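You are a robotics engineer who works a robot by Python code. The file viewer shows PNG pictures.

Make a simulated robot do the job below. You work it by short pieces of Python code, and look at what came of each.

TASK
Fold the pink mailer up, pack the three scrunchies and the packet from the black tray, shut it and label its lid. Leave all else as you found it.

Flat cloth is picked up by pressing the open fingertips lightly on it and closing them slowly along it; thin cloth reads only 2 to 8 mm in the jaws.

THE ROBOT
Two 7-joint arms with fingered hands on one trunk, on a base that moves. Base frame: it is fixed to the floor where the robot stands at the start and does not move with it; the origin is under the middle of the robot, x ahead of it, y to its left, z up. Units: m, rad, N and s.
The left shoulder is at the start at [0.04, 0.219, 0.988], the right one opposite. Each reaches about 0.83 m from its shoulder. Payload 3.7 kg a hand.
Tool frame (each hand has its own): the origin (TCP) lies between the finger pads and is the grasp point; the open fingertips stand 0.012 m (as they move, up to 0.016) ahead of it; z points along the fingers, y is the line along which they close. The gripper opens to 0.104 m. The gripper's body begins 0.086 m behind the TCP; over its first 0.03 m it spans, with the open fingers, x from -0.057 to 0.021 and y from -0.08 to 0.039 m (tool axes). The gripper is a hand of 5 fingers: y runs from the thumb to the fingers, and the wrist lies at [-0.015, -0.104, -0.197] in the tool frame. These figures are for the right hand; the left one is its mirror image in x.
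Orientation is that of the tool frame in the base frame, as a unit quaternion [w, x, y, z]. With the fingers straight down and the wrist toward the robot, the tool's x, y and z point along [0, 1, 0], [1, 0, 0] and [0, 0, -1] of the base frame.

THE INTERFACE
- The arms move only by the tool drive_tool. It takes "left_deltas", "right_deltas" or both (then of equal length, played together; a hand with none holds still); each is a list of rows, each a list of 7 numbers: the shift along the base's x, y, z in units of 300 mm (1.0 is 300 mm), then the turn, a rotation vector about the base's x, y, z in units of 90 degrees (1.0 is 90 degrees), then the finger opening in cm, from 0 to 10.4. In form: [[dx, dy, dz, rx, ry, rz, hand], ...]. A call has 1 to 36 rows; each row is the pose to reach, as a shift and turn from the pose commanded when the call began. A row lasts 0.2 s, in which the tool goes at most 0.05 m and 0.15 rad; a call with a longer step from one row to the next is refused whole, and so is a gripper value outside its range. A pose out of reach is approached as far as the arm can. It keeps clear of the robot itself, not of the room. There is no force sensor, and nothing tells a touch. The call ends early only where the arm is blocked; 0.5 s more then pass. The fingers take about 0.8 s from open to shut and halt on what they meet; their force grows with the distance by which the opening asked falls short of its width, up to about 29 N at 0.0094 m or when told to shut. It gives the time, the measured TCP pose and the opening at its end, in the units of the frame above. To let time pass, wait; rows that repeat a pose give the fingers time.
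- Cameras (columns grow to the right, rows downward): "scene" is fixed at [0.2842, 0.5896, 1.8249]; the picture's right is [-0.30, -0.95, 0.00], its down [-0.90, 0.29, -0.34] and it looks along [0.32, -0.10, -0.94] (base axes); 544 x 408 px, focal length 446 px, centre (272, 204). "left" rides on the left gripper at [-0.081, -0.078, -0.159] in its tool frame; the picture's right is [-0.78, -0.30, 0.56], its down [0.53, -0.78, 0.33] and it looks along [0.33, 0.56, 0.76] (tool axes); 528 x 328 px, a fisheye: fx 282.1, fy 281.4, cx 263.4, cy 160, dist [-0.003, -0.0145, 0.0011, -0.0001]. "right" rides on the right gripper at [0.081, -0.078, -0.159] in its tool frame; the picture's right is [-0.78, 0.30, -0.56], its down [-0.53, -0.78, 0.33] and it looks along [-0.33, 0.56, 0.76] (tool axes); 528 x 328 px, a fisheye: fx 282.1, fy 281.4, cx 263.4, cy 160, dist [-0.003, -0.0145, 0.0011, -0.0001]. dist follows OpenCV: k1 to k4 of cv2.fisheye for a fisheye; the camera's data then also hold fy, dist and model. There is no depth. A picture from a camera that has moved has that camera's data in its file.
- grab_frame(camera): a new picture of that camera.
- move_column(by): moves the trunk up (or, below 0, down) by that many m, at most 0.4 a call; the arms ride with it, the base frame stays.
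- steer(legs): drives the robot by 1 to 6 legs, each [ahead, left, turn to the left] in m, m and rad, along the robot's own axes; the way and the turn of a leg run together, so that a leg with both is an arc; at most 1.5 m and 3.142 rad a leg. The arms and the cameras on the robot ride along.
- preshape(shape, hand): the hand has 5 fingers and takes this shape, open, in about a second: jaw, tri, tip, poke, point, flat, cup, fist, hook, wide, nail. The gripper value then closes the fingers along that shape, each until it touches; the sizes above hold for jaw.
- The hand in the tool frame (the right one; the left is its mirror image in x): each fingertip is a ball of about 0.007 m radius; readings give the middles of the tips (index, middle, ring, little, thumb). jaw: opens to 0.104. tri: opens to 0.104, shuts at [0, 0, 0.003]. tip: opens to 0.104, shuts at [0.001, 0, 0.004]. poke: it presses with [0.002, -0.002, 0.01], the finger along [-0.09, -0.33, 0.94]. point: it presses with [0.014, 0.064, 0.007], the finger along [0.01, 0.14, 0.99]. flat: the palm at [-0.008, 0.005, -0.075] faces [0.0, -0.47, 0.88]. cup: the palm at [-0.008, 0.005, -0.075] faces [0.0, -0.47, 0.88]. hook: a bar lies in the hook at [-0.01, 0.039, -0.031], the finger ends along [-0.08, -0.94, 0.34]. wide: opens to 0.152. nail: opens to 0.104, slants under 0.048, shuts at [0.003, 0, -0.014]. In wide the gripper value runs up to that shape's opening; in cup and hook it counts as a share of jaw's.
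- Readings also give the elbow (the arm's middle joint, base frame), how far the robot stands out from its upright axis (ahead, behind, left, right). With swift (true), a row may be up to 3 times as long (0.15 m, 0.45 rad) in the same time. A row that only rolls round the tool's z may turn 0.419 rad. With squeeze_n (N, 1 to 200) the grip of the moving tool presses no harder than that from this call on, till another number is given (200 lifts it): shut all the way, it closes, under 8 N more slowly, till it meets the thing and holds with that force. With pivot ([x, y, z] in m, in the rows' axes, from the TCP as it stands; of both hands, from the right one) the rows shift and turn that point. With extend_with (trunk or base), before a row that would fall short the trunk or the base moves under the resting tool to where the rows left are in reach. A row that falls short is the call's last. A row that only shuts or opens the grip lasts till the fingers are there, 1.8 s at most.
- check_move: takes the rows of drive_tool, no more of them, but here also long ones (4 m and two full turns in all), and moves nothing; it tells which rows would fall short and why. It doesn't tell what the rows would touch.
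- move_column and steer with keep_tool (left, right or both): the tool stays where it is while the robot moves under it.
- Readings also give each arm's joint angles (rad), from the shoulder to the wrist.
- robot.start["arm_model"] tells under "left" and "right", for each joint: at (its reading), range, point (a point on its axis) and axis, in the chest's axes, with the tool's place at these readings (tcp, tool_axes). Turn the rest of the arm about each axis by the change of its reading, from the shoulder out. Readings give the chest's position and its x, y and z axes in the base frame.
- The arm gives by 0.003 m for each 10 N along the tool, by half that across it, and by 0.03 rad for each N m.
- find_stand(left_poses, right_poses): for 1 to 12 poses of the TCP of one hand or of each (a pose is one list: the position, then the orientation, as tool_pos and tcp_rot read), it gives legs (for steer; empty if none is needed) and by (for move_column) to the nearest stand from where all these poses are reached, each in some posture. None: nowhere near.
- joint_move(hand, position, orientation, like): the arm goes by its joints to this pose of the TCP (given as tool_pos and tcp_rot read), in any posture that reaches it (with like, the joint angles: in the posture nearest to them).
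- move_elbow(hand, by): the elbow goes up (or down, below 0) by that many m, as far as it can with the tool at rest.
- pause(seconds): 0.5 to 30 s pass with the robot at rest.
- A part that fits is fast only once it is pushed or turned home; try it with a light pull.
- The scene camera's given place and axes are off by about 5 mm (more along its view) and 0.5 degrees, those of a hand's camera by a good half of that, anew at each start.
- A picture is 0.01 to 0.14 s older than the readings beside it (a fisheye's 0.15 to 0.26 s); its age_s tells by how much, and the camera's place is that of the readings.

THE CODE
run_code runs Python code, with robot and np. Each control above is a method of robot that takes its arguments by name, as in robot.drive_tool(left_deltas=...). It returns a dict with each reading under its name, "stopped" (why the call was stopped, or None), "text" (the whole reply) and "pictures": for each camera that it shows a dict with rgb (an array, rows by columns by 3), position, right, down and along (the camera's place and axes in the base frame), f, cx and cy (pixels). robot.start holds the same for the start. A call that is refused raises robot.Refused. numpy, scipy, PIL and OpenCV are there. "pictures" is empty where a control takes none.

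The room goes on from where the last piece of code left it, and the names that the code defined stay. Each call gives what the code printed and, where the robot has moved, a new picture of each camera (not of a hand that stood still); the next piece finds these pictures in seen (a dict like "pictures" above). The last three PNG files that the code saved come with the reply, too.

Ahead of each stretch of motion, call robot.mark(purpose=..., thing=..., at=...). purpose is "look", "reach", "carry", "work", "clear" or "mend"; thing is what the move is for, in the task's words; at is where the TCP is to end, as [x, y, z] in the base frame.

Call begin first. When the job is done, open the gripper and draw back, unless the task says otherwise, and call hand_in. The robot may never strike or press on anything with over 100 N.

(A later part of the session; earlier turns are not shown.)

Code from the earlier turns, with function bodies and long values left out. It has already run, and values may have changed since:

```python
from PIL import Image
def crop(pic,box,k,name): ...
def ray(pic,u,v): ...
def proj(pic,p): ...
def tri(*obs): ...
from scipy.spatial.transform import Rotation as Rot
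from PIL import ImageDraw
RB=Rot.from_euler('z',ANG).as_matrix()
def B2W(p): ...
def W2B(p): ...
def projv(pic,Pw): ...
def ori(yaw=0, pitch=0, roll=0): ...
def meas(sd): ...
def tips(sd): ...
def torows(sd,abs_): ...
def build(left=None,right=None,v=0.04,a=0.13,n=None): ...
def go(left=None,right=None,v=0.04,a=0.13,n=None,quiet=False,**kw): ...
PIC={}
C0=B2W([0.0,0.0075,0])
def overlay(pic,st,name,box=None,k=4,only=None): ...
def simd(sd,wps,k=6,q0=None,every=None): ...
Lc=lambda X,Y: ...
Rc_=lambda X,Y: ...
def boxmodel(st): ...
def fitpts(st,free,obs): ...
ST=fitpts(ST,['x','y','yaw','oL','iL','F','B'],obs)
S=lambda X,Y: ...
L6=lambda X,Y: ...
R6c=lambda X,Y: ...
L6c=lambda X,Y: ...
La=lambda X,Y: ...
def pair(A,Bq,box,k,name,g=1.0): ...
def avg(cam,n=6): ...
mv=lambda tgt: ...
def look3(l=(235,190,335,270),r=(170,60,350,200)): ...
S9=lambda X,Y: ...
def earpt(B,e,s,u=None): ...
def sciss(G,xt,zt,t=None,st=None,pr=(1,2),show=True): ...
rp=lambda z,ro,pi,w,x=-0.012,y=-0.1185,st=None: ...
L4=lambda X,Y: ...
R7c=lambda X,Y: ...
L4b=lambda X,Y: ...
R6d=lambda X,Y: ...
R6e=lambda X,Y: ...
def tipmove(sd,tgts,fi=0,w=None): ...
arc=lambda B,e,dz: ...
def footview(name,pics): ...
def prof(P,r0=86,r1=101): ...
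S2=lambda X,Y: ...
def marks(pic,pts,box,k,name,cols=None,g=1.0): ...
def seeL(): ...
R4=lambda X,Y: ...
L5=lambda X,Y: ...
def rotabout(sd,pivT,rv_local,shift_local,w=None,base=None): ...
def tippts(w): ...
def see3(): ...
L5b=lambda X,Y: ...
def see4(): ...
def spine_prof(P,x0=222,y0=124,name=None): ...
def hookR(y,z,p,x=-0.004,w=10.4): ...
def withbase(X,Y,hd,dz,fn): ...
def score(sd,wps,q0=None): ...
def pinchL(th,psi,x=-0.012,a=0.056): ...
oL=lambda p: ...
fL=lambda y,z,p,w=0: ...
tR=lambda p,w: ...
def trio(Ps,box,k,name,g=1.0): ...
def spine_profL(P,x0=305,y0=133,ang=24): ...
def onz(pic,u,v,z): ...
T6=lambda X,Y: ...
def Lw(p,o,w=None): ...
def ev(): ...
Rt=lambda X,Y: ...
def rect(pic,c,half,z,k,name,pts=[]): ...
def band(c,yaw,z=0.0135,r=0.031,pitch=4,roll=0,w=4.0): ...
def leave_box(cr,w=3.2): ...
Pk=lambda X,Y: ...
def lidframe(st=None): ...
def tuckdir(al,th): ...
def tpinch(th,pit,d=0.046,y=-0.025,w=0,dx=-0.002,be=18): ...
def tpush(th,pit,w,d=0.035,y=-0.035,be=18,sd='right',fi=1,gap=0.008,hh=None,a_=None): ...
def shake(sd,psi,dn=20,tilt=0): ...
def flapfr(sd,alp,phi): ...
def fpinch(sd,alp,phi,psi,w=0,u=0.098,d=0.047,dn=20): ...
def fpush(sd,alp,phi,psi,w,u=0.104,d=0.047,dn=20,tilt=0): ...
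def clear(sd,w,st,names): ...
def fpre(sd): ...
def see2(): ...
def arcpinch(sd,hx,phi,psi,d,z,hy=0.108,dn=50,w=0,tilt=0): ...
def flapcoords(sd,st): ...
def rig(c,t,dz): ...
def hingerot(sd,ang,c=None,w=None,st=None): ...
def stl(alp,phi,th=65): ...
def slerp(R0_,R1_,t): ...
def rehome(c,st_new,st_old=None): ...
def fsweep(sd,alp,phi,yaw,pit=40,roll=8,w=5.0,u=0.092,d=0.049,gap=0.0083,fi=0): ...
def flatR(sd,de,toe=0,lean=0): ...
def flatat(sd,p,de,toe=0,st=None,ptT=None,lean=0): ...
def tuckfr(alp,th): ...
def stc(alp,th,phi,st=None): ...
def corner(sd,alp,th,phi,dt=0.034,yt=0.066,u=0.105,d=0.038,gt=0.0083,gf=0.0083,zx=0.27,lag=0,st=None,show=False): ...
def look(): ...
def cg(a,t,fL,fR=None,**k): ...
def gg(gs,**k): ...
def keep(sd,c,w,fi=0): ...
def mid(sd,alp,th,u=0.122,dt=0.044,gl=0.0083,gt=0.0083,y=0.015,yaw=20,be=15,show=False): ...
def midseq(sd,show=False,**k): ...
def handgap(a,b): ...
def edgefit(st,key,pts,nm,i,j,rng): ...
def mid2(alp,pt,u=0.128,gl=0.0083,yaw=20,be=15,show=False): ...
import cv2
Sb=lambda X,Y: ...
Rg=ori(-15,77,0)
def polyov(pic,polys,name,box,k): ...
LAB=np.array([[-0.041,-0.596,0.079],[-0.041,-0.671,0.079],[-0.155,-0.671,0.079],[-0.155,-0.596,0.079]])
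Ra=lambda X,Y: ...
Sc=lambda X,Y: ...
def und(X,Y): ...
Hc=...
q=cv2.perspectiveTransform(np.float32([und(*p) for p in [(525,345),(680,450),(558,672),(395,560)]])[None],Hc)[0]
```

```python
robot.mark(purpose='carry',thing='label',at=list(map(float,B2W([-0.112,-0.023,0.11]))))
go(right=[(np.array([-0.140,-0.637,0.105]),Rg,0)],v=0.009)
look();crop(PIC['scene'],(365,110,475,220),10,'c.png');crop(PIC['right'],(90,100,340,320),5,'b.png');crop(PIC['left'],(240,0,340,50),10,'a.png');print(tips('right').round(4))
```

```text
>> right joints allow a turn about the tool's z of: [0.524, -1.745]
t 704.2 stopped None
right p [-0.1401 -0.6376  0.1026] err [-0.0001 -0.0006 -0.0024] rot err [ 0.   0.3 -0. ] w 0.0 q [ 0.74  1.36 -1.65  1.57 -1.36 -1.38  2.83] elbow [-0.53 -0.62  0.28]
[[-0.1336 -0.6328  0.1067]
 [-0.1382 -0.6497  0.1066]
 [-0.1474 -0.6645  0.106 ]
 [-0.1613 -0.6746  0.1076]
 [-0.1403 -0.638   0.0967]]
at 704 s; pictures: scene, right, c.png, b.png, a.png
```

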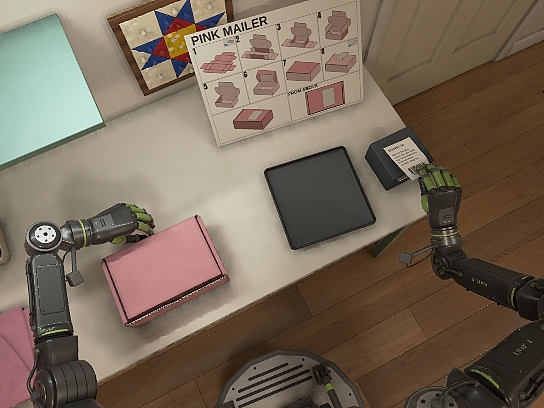

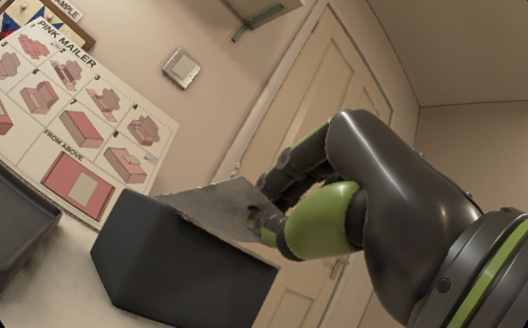

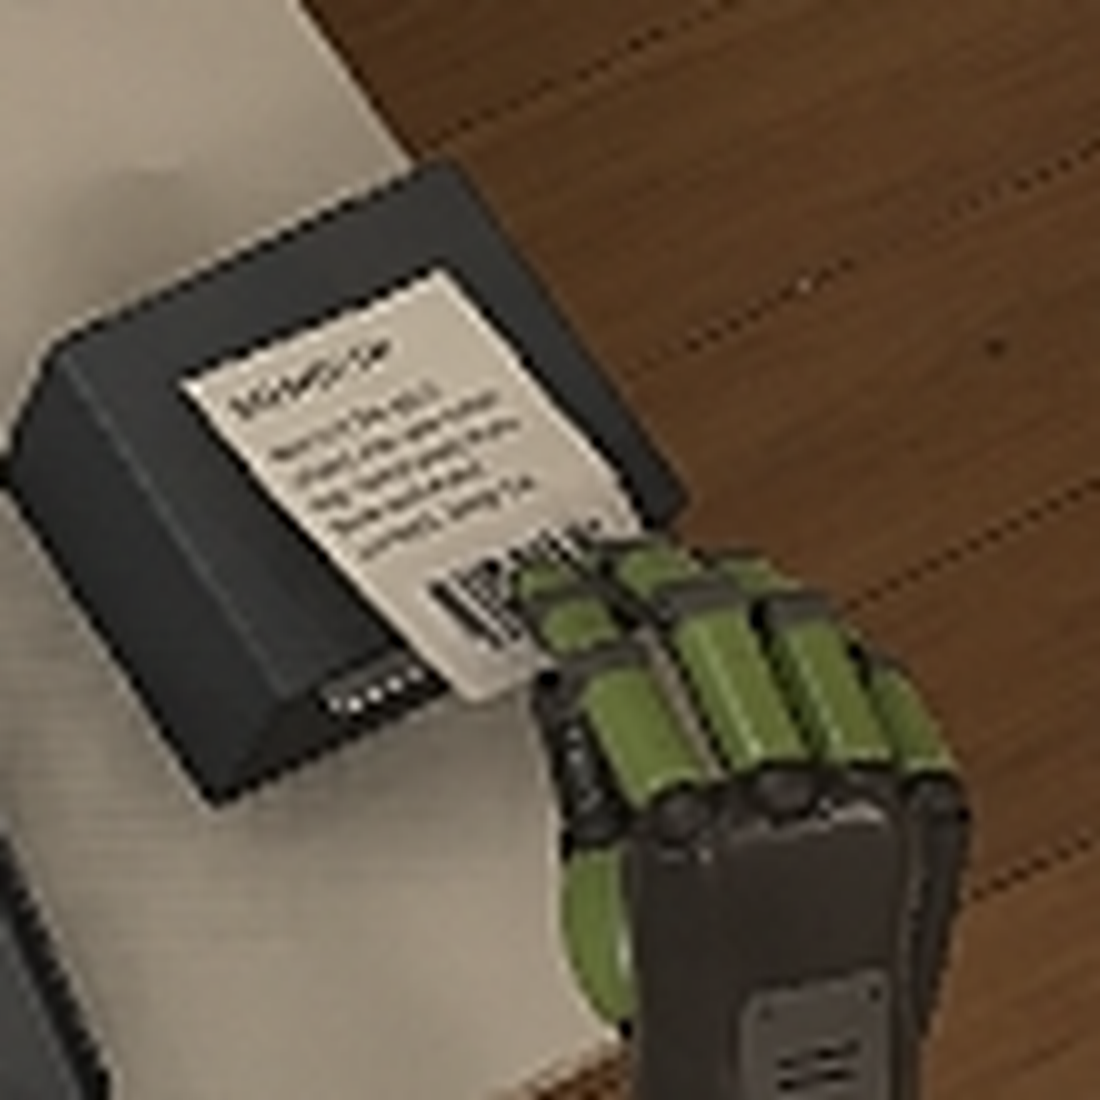

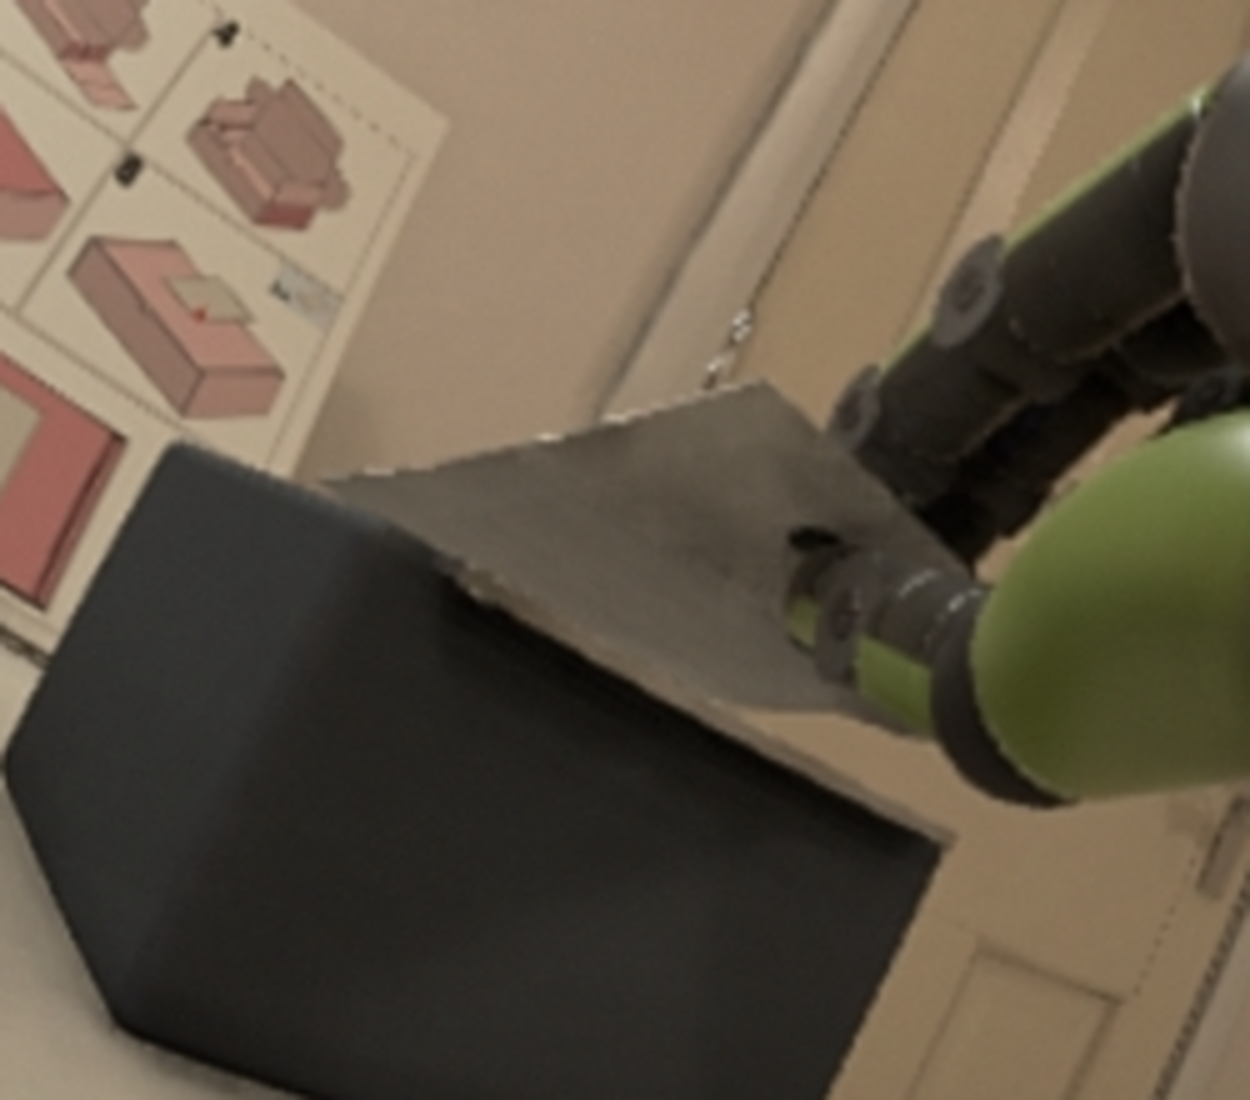

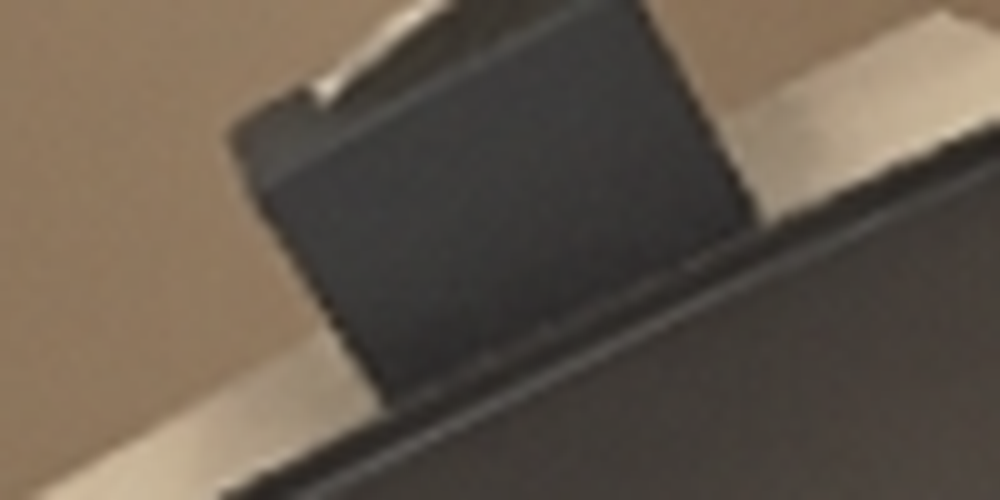

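```python
go(right=[(np.array([-0.131,-0.636,0.135]),Rg,0),(np.array([-0.129,-0.630,0.155]),Rg,0)],v=0.012)
look();crop(PIC['scene'],(365,105,475,215),10,'c.png');crop(PIC['right'],(70,100,320,328),5,'b.png');print(tips('right').round(4))
```

```text
>> right joints allow a turn about the tool's z of: [3.665, -1.571]
t 705.6 stopped None
right p [-0.1282 -0.6317  0.1567] err [ 0.0008 -0.0017  0.0017] rot err [-0.1  0.2 -0.1] w 0.0 q [ 0.8   1.45 -1.58  1.71 -1.33 -1.26  2.75] elbow [-0.55 -0.62  0.3 ]
[[-0.1217 -0.6269  0.1608]
 [-0.1263 -0.6438  0.1607]
 [-0.1355 -0.6586  0.1602]
 [-0.1495 -0.6687  0.1617]
 [-0.1284 -0.6322  0.1508]]
at 706 s; pictures: scene, right, a.png, c.png, b.png
```

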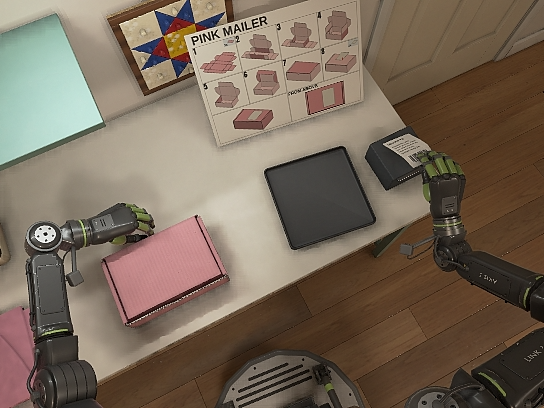

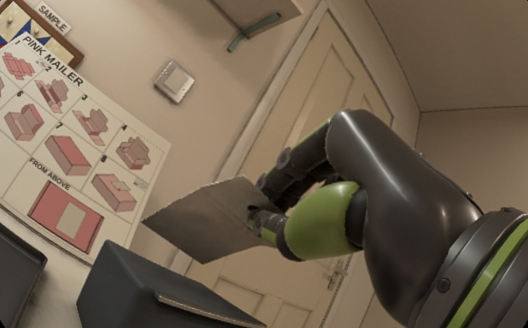

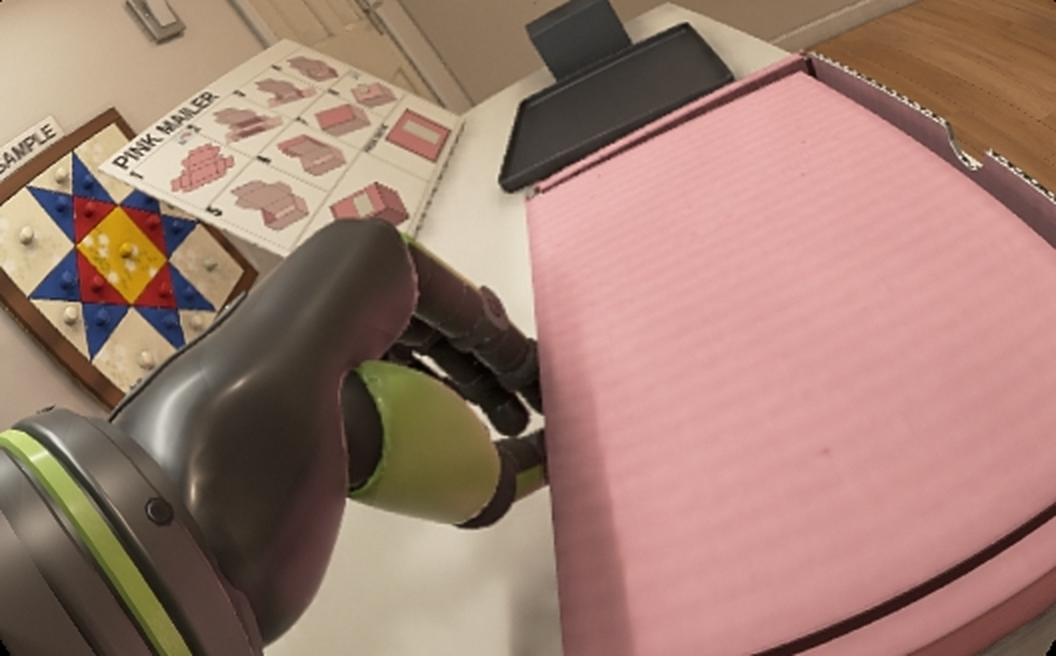

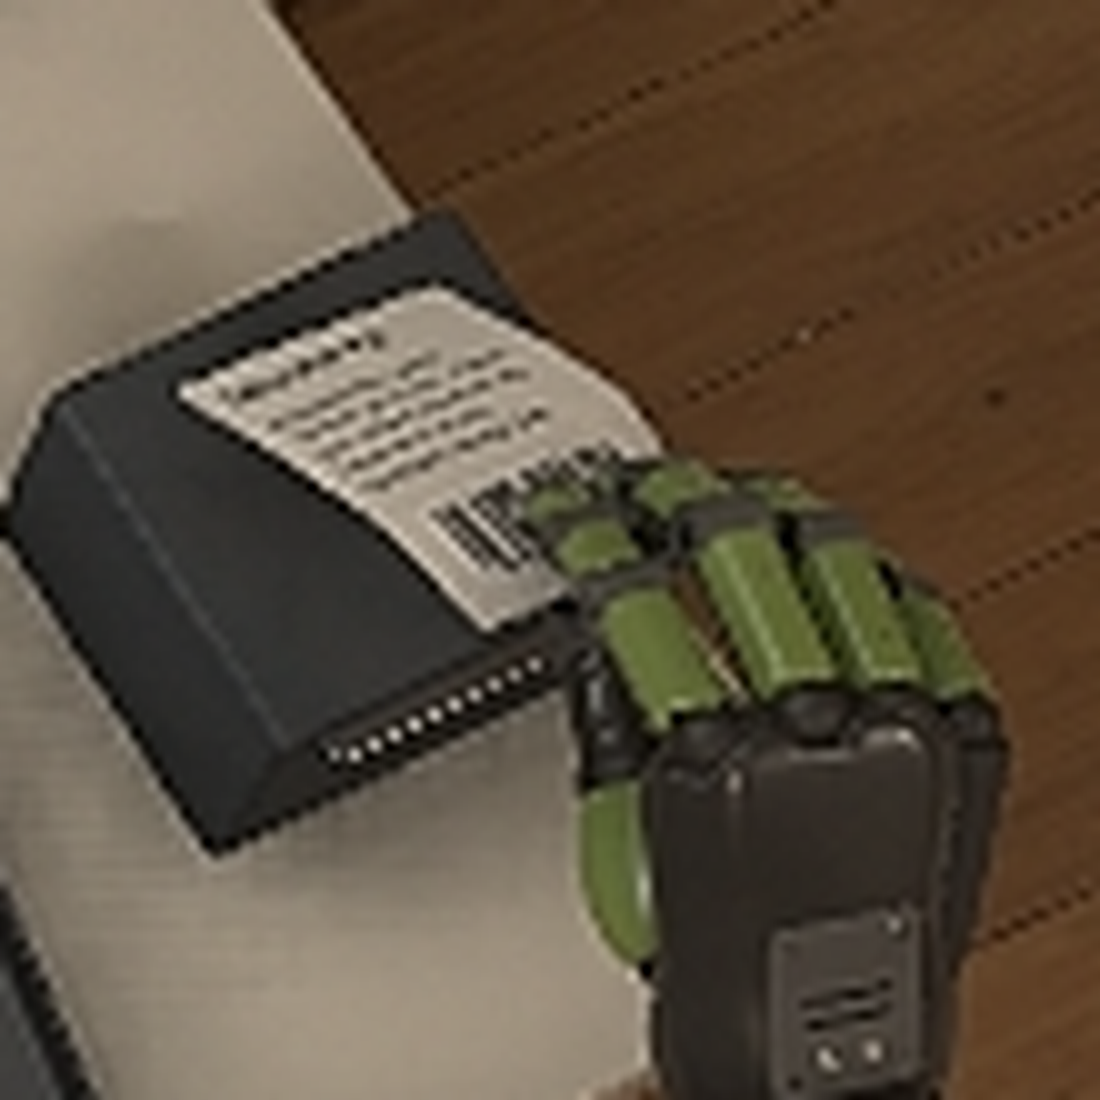

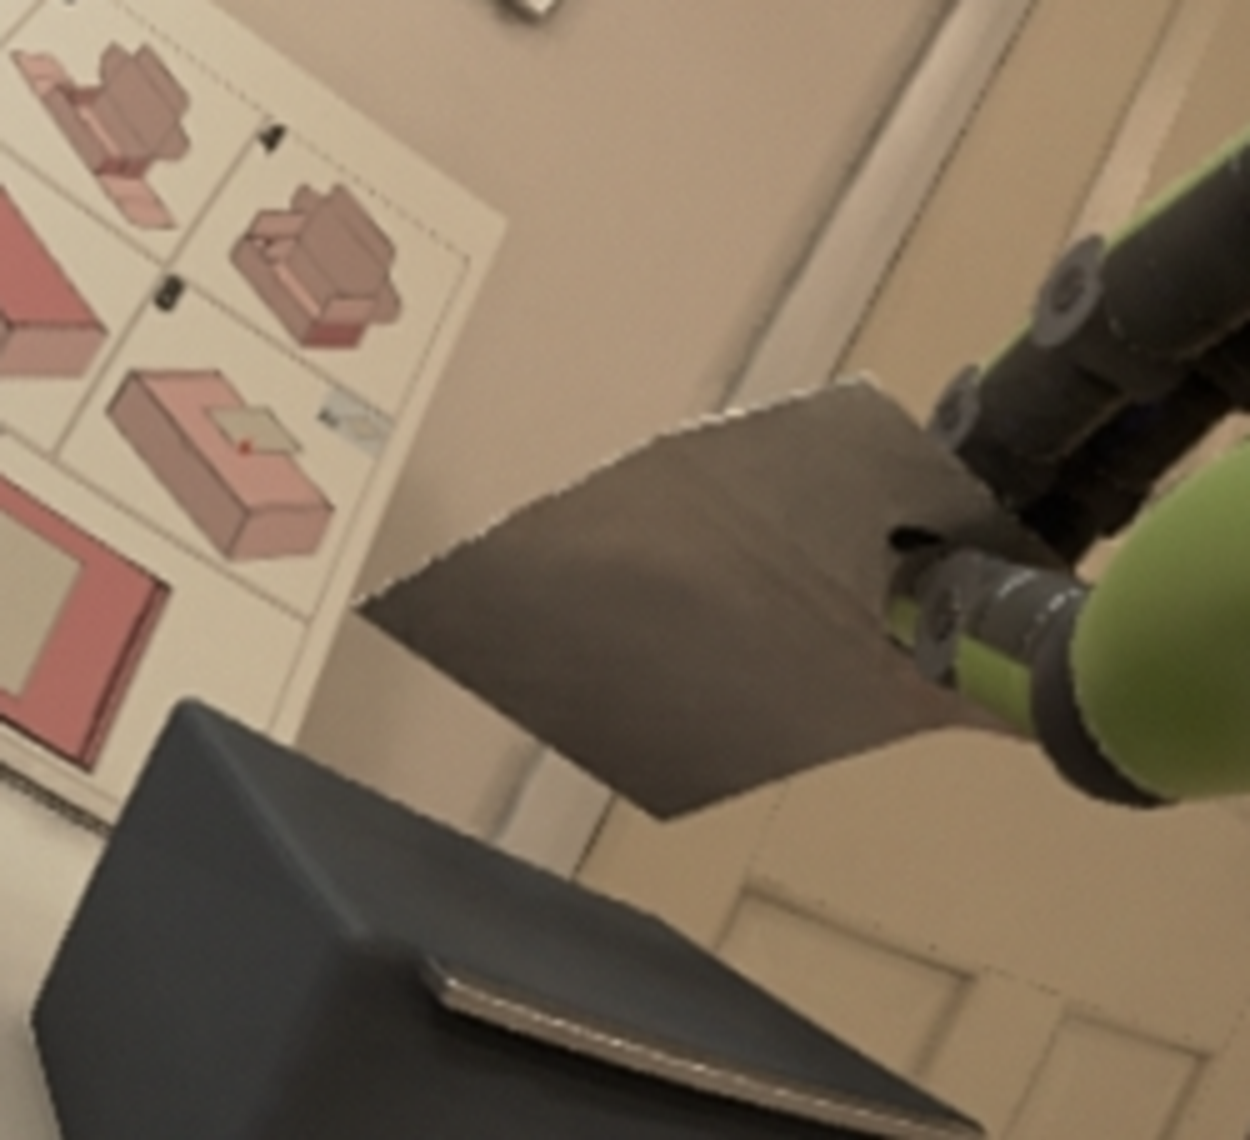

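```python
Rb_=lambda X,Y:(PIC['right'],70+X/5-0.5,100+Y/5-0.5);Sc=lambda X,Y:(PIC['scene'],365+X/10,105+Y/10)
pm,Rm_=meas('right');LP={}
for nm,a,b in (('FL',(355,603),(178,388)),('FR',(665,820),(435,283)),('NL',(862,375),(487,632))):
    p,e=tri(Rb_(*a),Sc(*b));LP[nm]=W2B(p)-pm;print(nm,W2B(p).round(4),e,'rel',LP[nm].round(4))
print(np.linalg.norm(LP['FL']-LP['FR']),np.linalg.norm(LP['FL']-LP['NL']))
obs=[(*S(341,361),'lid',1),(*S(699,186),'lid',0),(*S(435,603),'lid',2),(*S(806,414),'lid',3),(*S(419,617),'oL',3),(*S(833,421),'oR',3),(*S(452,631),'base',3),(*S(838,440),'base',0),(*S(324,372),'oL',2),(*S(717,185),'oR',2),
(*Lc(541,194),'lid',0),(*Lc(797,70),'lid',3),(*Lc(805,52),'oR',3)]
s2=fitpts(dict(ST,lid=95,tuck=86,B=86),['x','y','yaw','B','lid'],obs);print(lidframe(s2));print(boxmodel(s2)['lid'].round(4))
overlay(PIC['scene'],s2,'c.png',(70,190,250,340),7,only=['lid','oL','oR','F'])
```

```text
FL [-0.0388 -0.5908  0.1092] [0.0019, 0.0019] rel [ 0.0894  0.0409 -0.0475]
FR [-0.0404 -0.6661  0.1002] [0.0025, 0.0025] rel [ 0.0878 -0.0344 -0.0565]
NL [-0.1401 -0.5946  0.1626] [0.0022, 0.0022] rel [-0.0119  0.037   0.0059]
0.07578245105490408 0.11457367741778676
{'x': -0.0727, 'y': -0.0042, 'yaw': -0.1347, 'B': 88.242, 'lid': 91.9791} res [ 1.4 -1.2 -0.2  1.6  1.3 -0.6 -0.3  1.9  0.9  0.5 -1.5 -0.2  3.  -0.2  0.5  1.   1.  -0.9  0.1  0.5 -3.5  5.9  5.4 -1.  -0.2  1.9]
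(array([ 0.0783, -0.0003,  0.0765]), array([-0.0717, -0.002 ,  0.0759]), np.float64(-0.22111490625739774))
[[ 0.0058 -0.1124  0.0765]
 [ 0.0063  0.1036  0.0765]
 [-0.1437  0.104   0.0759]
 [-0.1442 -0.112   0.0759]]
at 706 s; pictures: c.png
```

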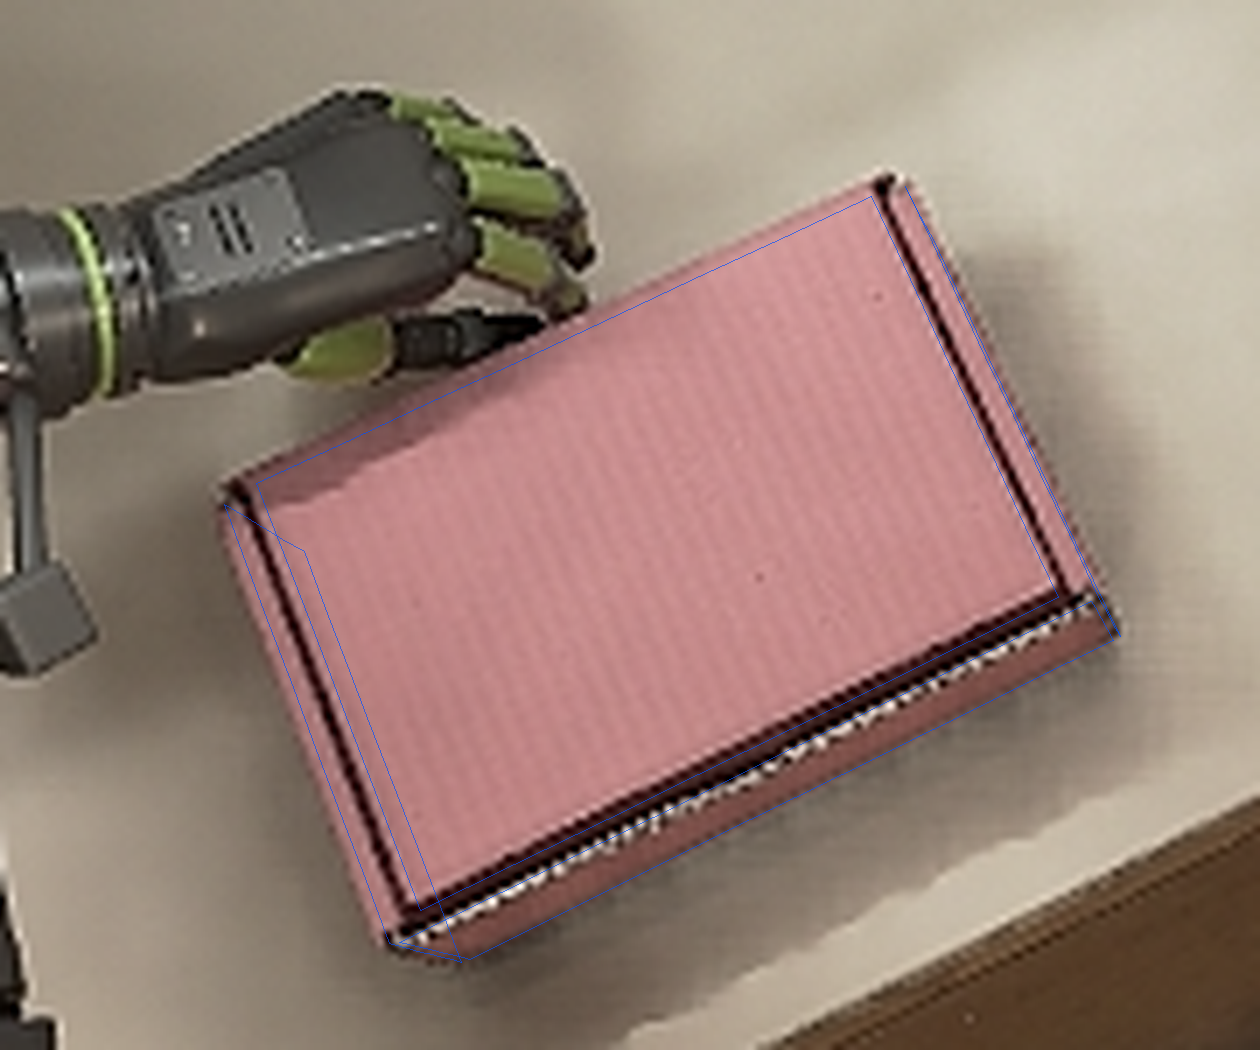

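```python
ST.update(x=-0.0727,y=-0.0035,yaw=-0.2,B=88,lid=92.5,tuck=86,dL=88,dR=88)
Rx=lambda a:Rot.from_euler('x',a,degrees=True).as_matrix()
Rc1=Rx(-6)@Rg
W=[(np.array([-0.14,-0.56,0.168]),Rg,0),(np.array([-0.135,-0.30,0.172]),slerp(Rg,Rc1,0.5),0),(np.array([-0.108,-0.08,0.16]),Rc1,0),(np.array([-0.101,-0.022,0.147]),Rc1,0)]
Wf=[(np.array([-0.101,-0.022,0.129]),Rc1,0),(np.array([-0.110,-0.022,0.105]),Rx(-6)@ori(-15,70,0),0)]
r=robot.check_move(right_deltas=torows('right',build(None,W+Wf,0.05,0.3)['right']));print(r['text'][:300])
simd('right',W+Wf)
print(clear('right',Wf[-1],ST,['lid','F']))
assert r['text'].startswith('every row')
go(right=W,v=[0.025,0.035,0.03,0.015])
look()
```

```text
every row is in reach
right fingertips at the last pose, as now bent (base frame): [[0.524, 0.746, 0.866], [0.522, 0.729, 0.868], [0.515, 0.713, 0.869], [0.503, 0.7, 0.873], [0.518, 0.74, 0.857]]
right [-0.14  -0.56   0.168] [ 0.79  1.44 -1.59  1.96 -1.27 -1.36  2.49] e 0.0 elb [-0.55 -0.63  0.3 ] wr [-0.35 -0.52  0.11]
right [-0.135 -0.3    0.172] [ 0.75  0.79 -1.61  2.18 -1.26 -1.66  1.63] e 0.0 elb [-0.42 -0.54  0.17] wr [-0.35 -0.26  0.11]
right [-0.108 -0.08   0.16 ] [ 0.75  0.07 -1.62  1.69 -1.28 -1.73  1.37] e 0.0 elb [-0.34 -0.34  0.11] wr [-0.32 -0.04  0.1 ]
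right [-0.101 -0.022  0.147] [ 0.73 -0.12 -1.62  1.45 -1.29 -1.72  1.42] e 0.0 elb [-0.35 -0.28  0.11] wr [-0.31  0.01  0.09]
right [-0.101 -0.022  0.129] [ 0.7  -0.12 -1.64  1.4  -1.3  -1.72  1.48] e 0.0 elb [-0.35 -0.28  0.11] wr [-0.31  0.01  0.07]
right [-0.11  -0.022  0.105] [ 0.66 -0.13 -1.61  1.43 -1.23 -1.72  1.45] e 0.0 elb [-0.36 -0.27  0.1 ] wr [-0.33  0.02  0.07]
{'lid': (0.005, 30), 'F': (0.005, 30)}
>> right joints allow a turn about the tool's z of: [0.349, -3.491]
t 710.8 stopped None
right p [-0.1025 -0.0206  0.146 ] err [-0.0015  0.0014 -0.001 ] rot err [ 0.3  0.2 -0. ] w 0.0 q [ 0.68 -0.1  -1.57  1.48 -1.33 -1.68  1.41] elbow [-0.36 -0.28  0.1 ]
at 711 s; pictures: scene, right, a.png, b.png, c.png
```

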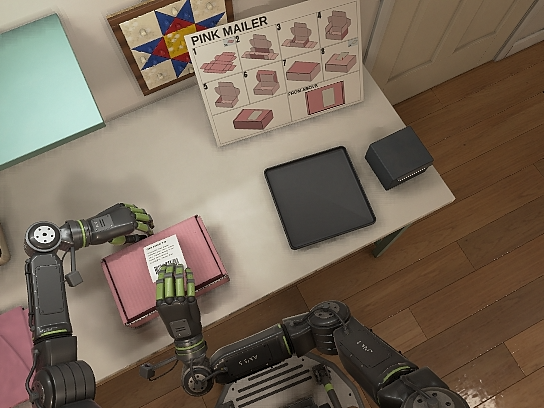

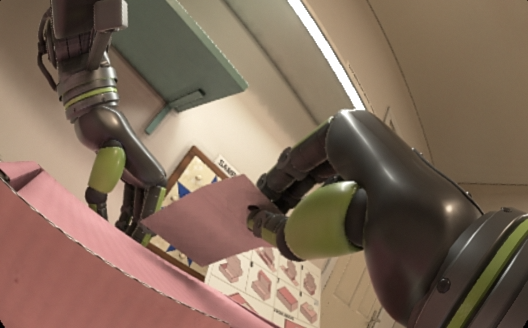

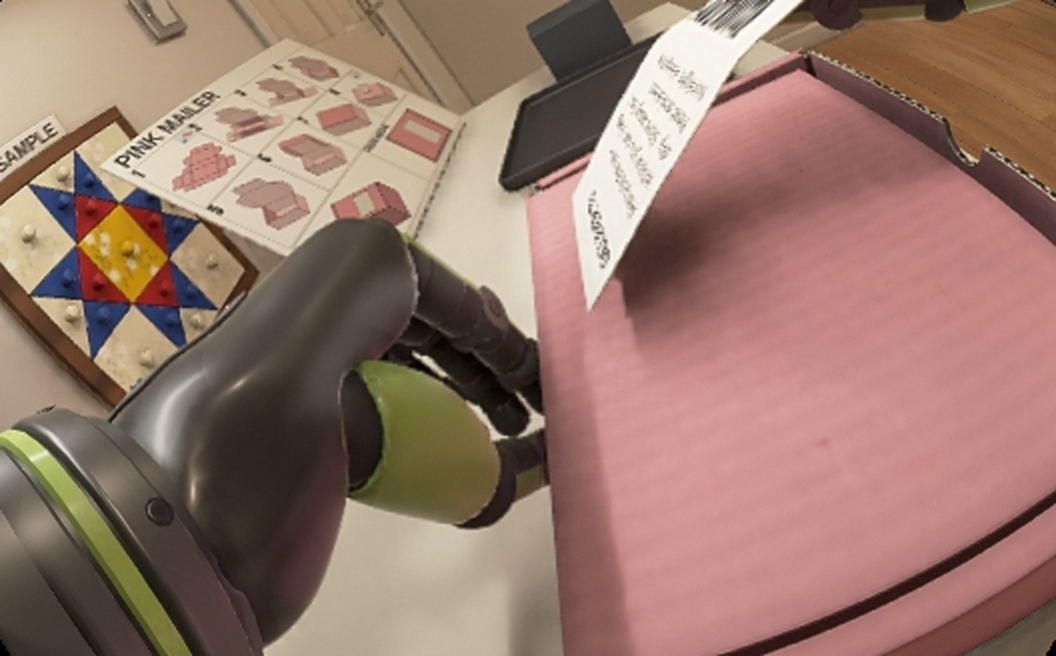

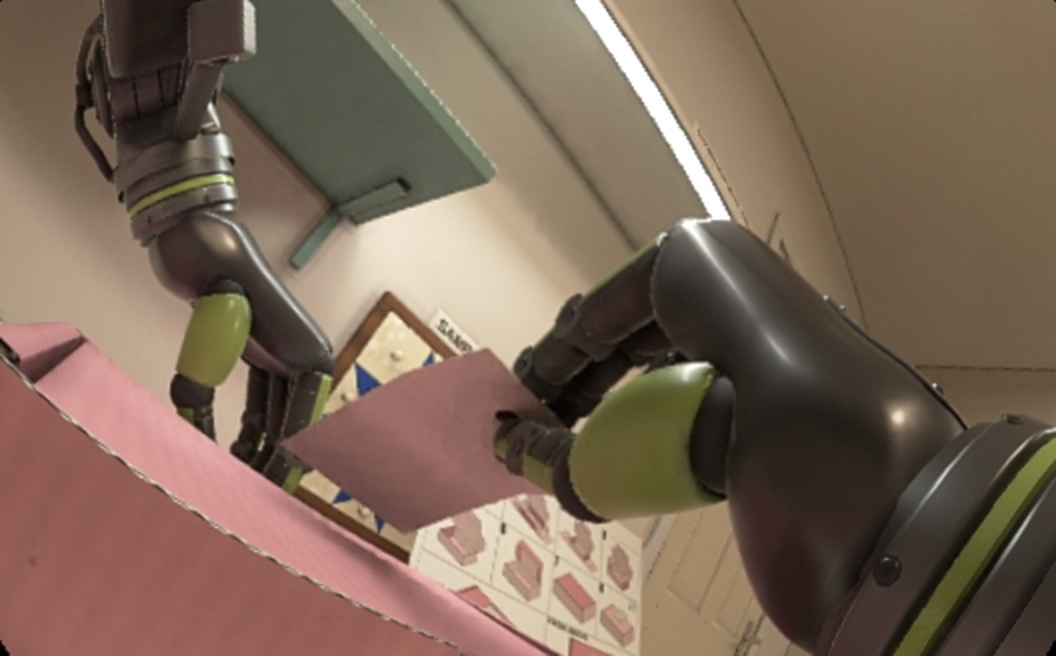

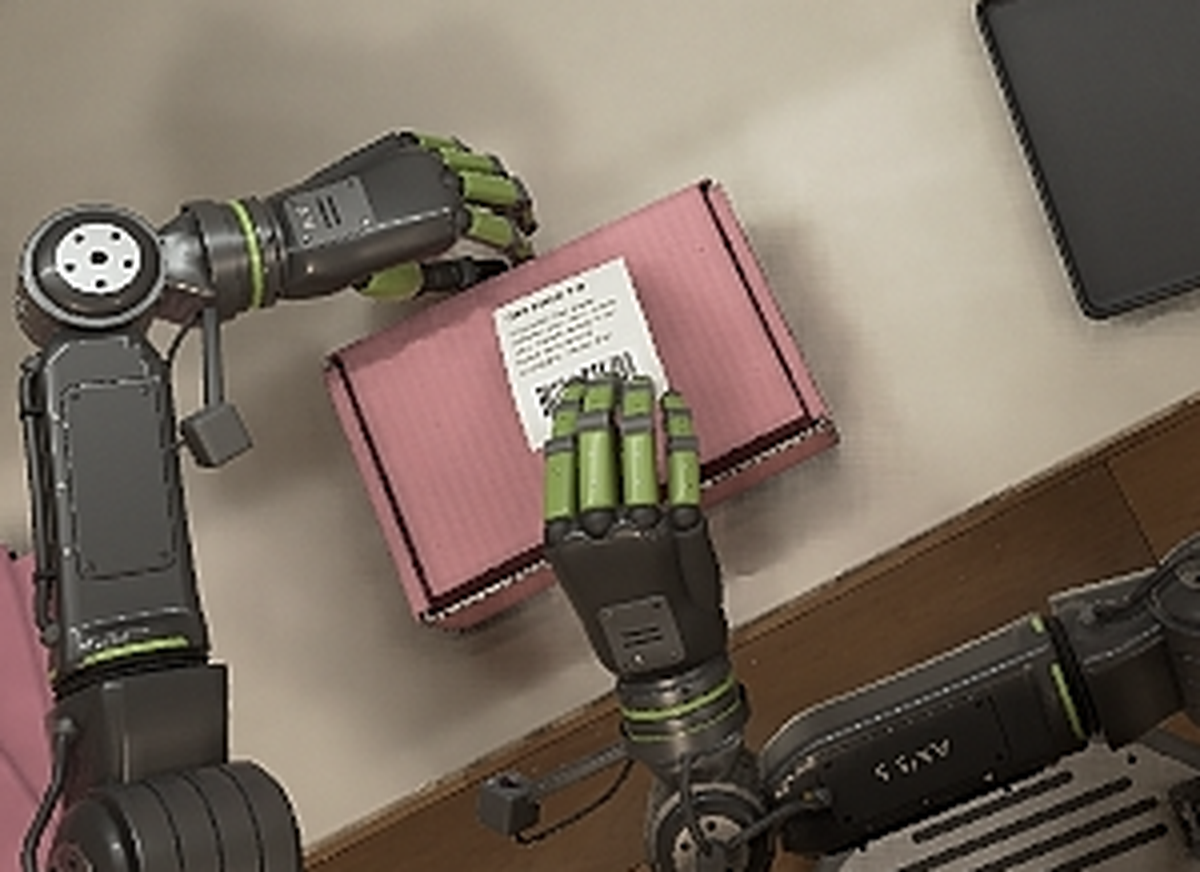

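```python
for nm,ob in (('FL',[S(494,310),Lc(589,311),Rc_(281,442)]),('FR',[S(623,258),Lc(572,199),Rc_(408,533)]),('NL',[S(531,451),Rc_(487,348)]),('hR',[S(699,185),Lc(531,198)]),('hL',[S(340,360),Rc_(82,337)]),('lidFR',[S(806,414),Lc(797,70)])):
    p,e=tri(*ob);print(nm,W2B(p).round(4),e,[W2B(tri(ob[0],o)[0]).round(4) for o in ob[1:]] if len(ob)>2 else '')
crop(PIC['scene'],(95,205,235,335),9,'c.png')
```

```text
FL [-0.0153  0.0154  0.0975] [0.0017, 0.0012, 0.0008] [array([-0.0155,  0.016 ,  0.0984]), array([-0.0141,  0.0153,  0.0973])]
FR [-0.0184 -0.0606  0.094 ] [0.0016, 0.0011, 0.0021] [array([-0.0178, -0.0593,  0.0936]), array([-0.0187, -0.0609,  0.0949])]
NL [-0.113   0.0156  0.1534] [0.0021, 0.0021] 
hR [ 0.0073 -0.1148  0.0788] [0.0016, 0.0016] 
hL [0.0057 0.1082 0.0774] [0.0007, 0.0007] 
lidFR [-0.1403 -0.1144  0.0749] [0.0, 0.0]
at 711 s; pictures: c.png
```

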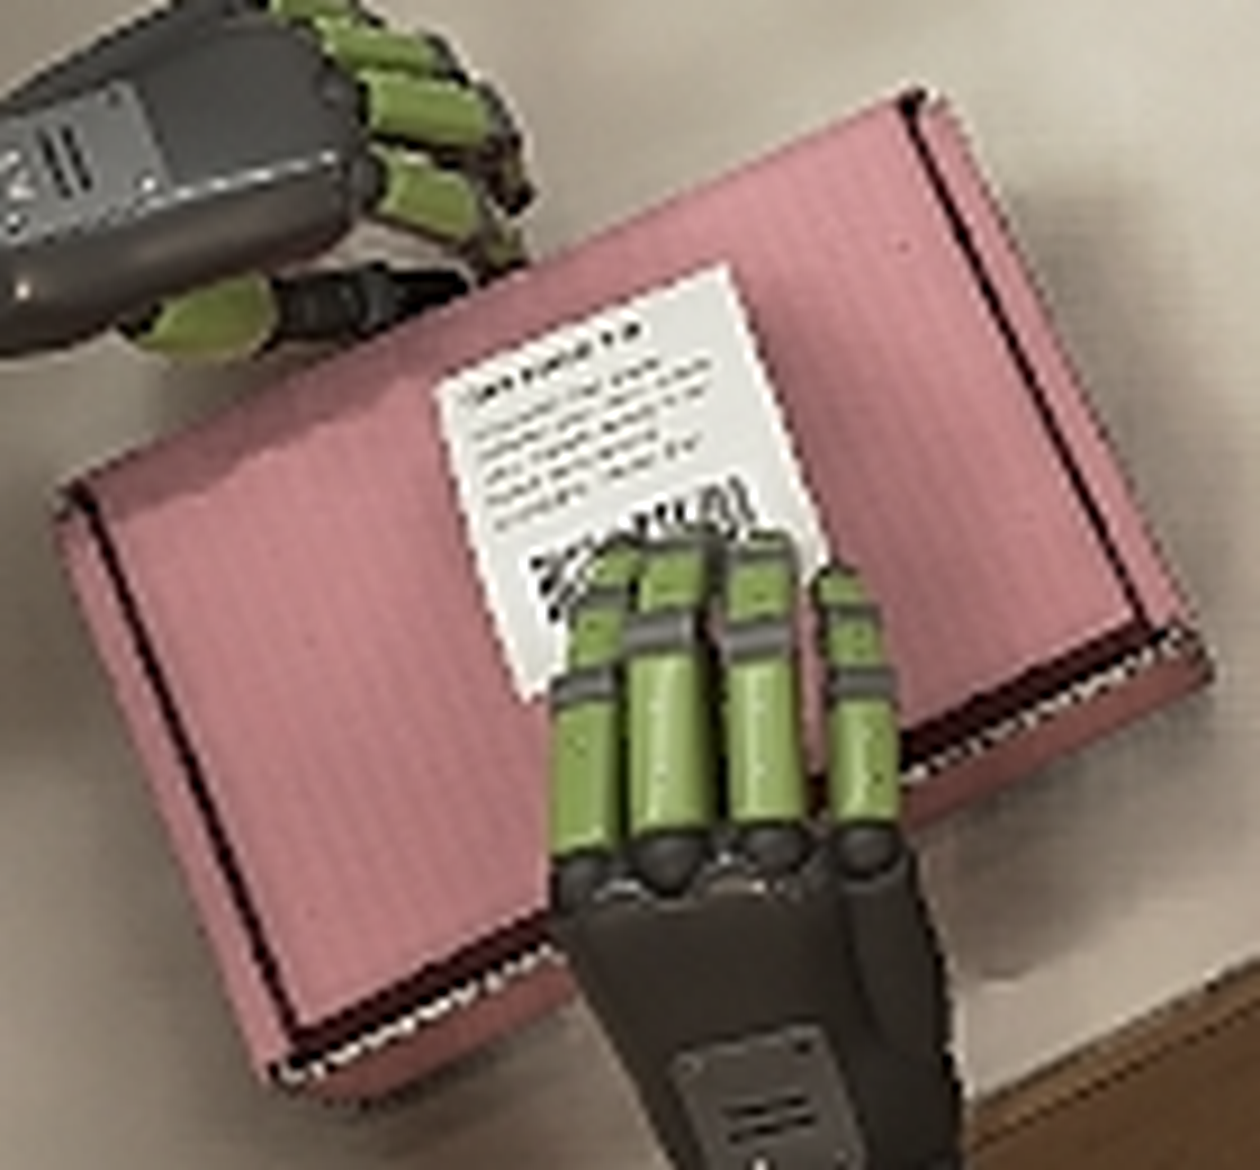

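```python
go(right=[(np.array([-0.0968,-0.022,0.131]),Rc1,0),(np.array([-0.1035,-0.0222,0.117]),Rx(-6)@ori(-15,74,0),0)],v=0.006)
look()
```

```text
>> right joints allow a turn about the tool's z of: [0.175, -3.665]
t 713.2 stopped None
right p [-0.103  -0.0232  0.1167] err [ 0.0005 -0.001  -0.0003] rot err [-0.2 -0.  -0. ] w 0.0 q [ 0.64 -0.1  -1.57  1.43 -1.32 -1.67  1.45] elbow [-0.37 -0.28  0.09]
at 713 s; pictures: scene, right, a.png, b.png, c.png
```

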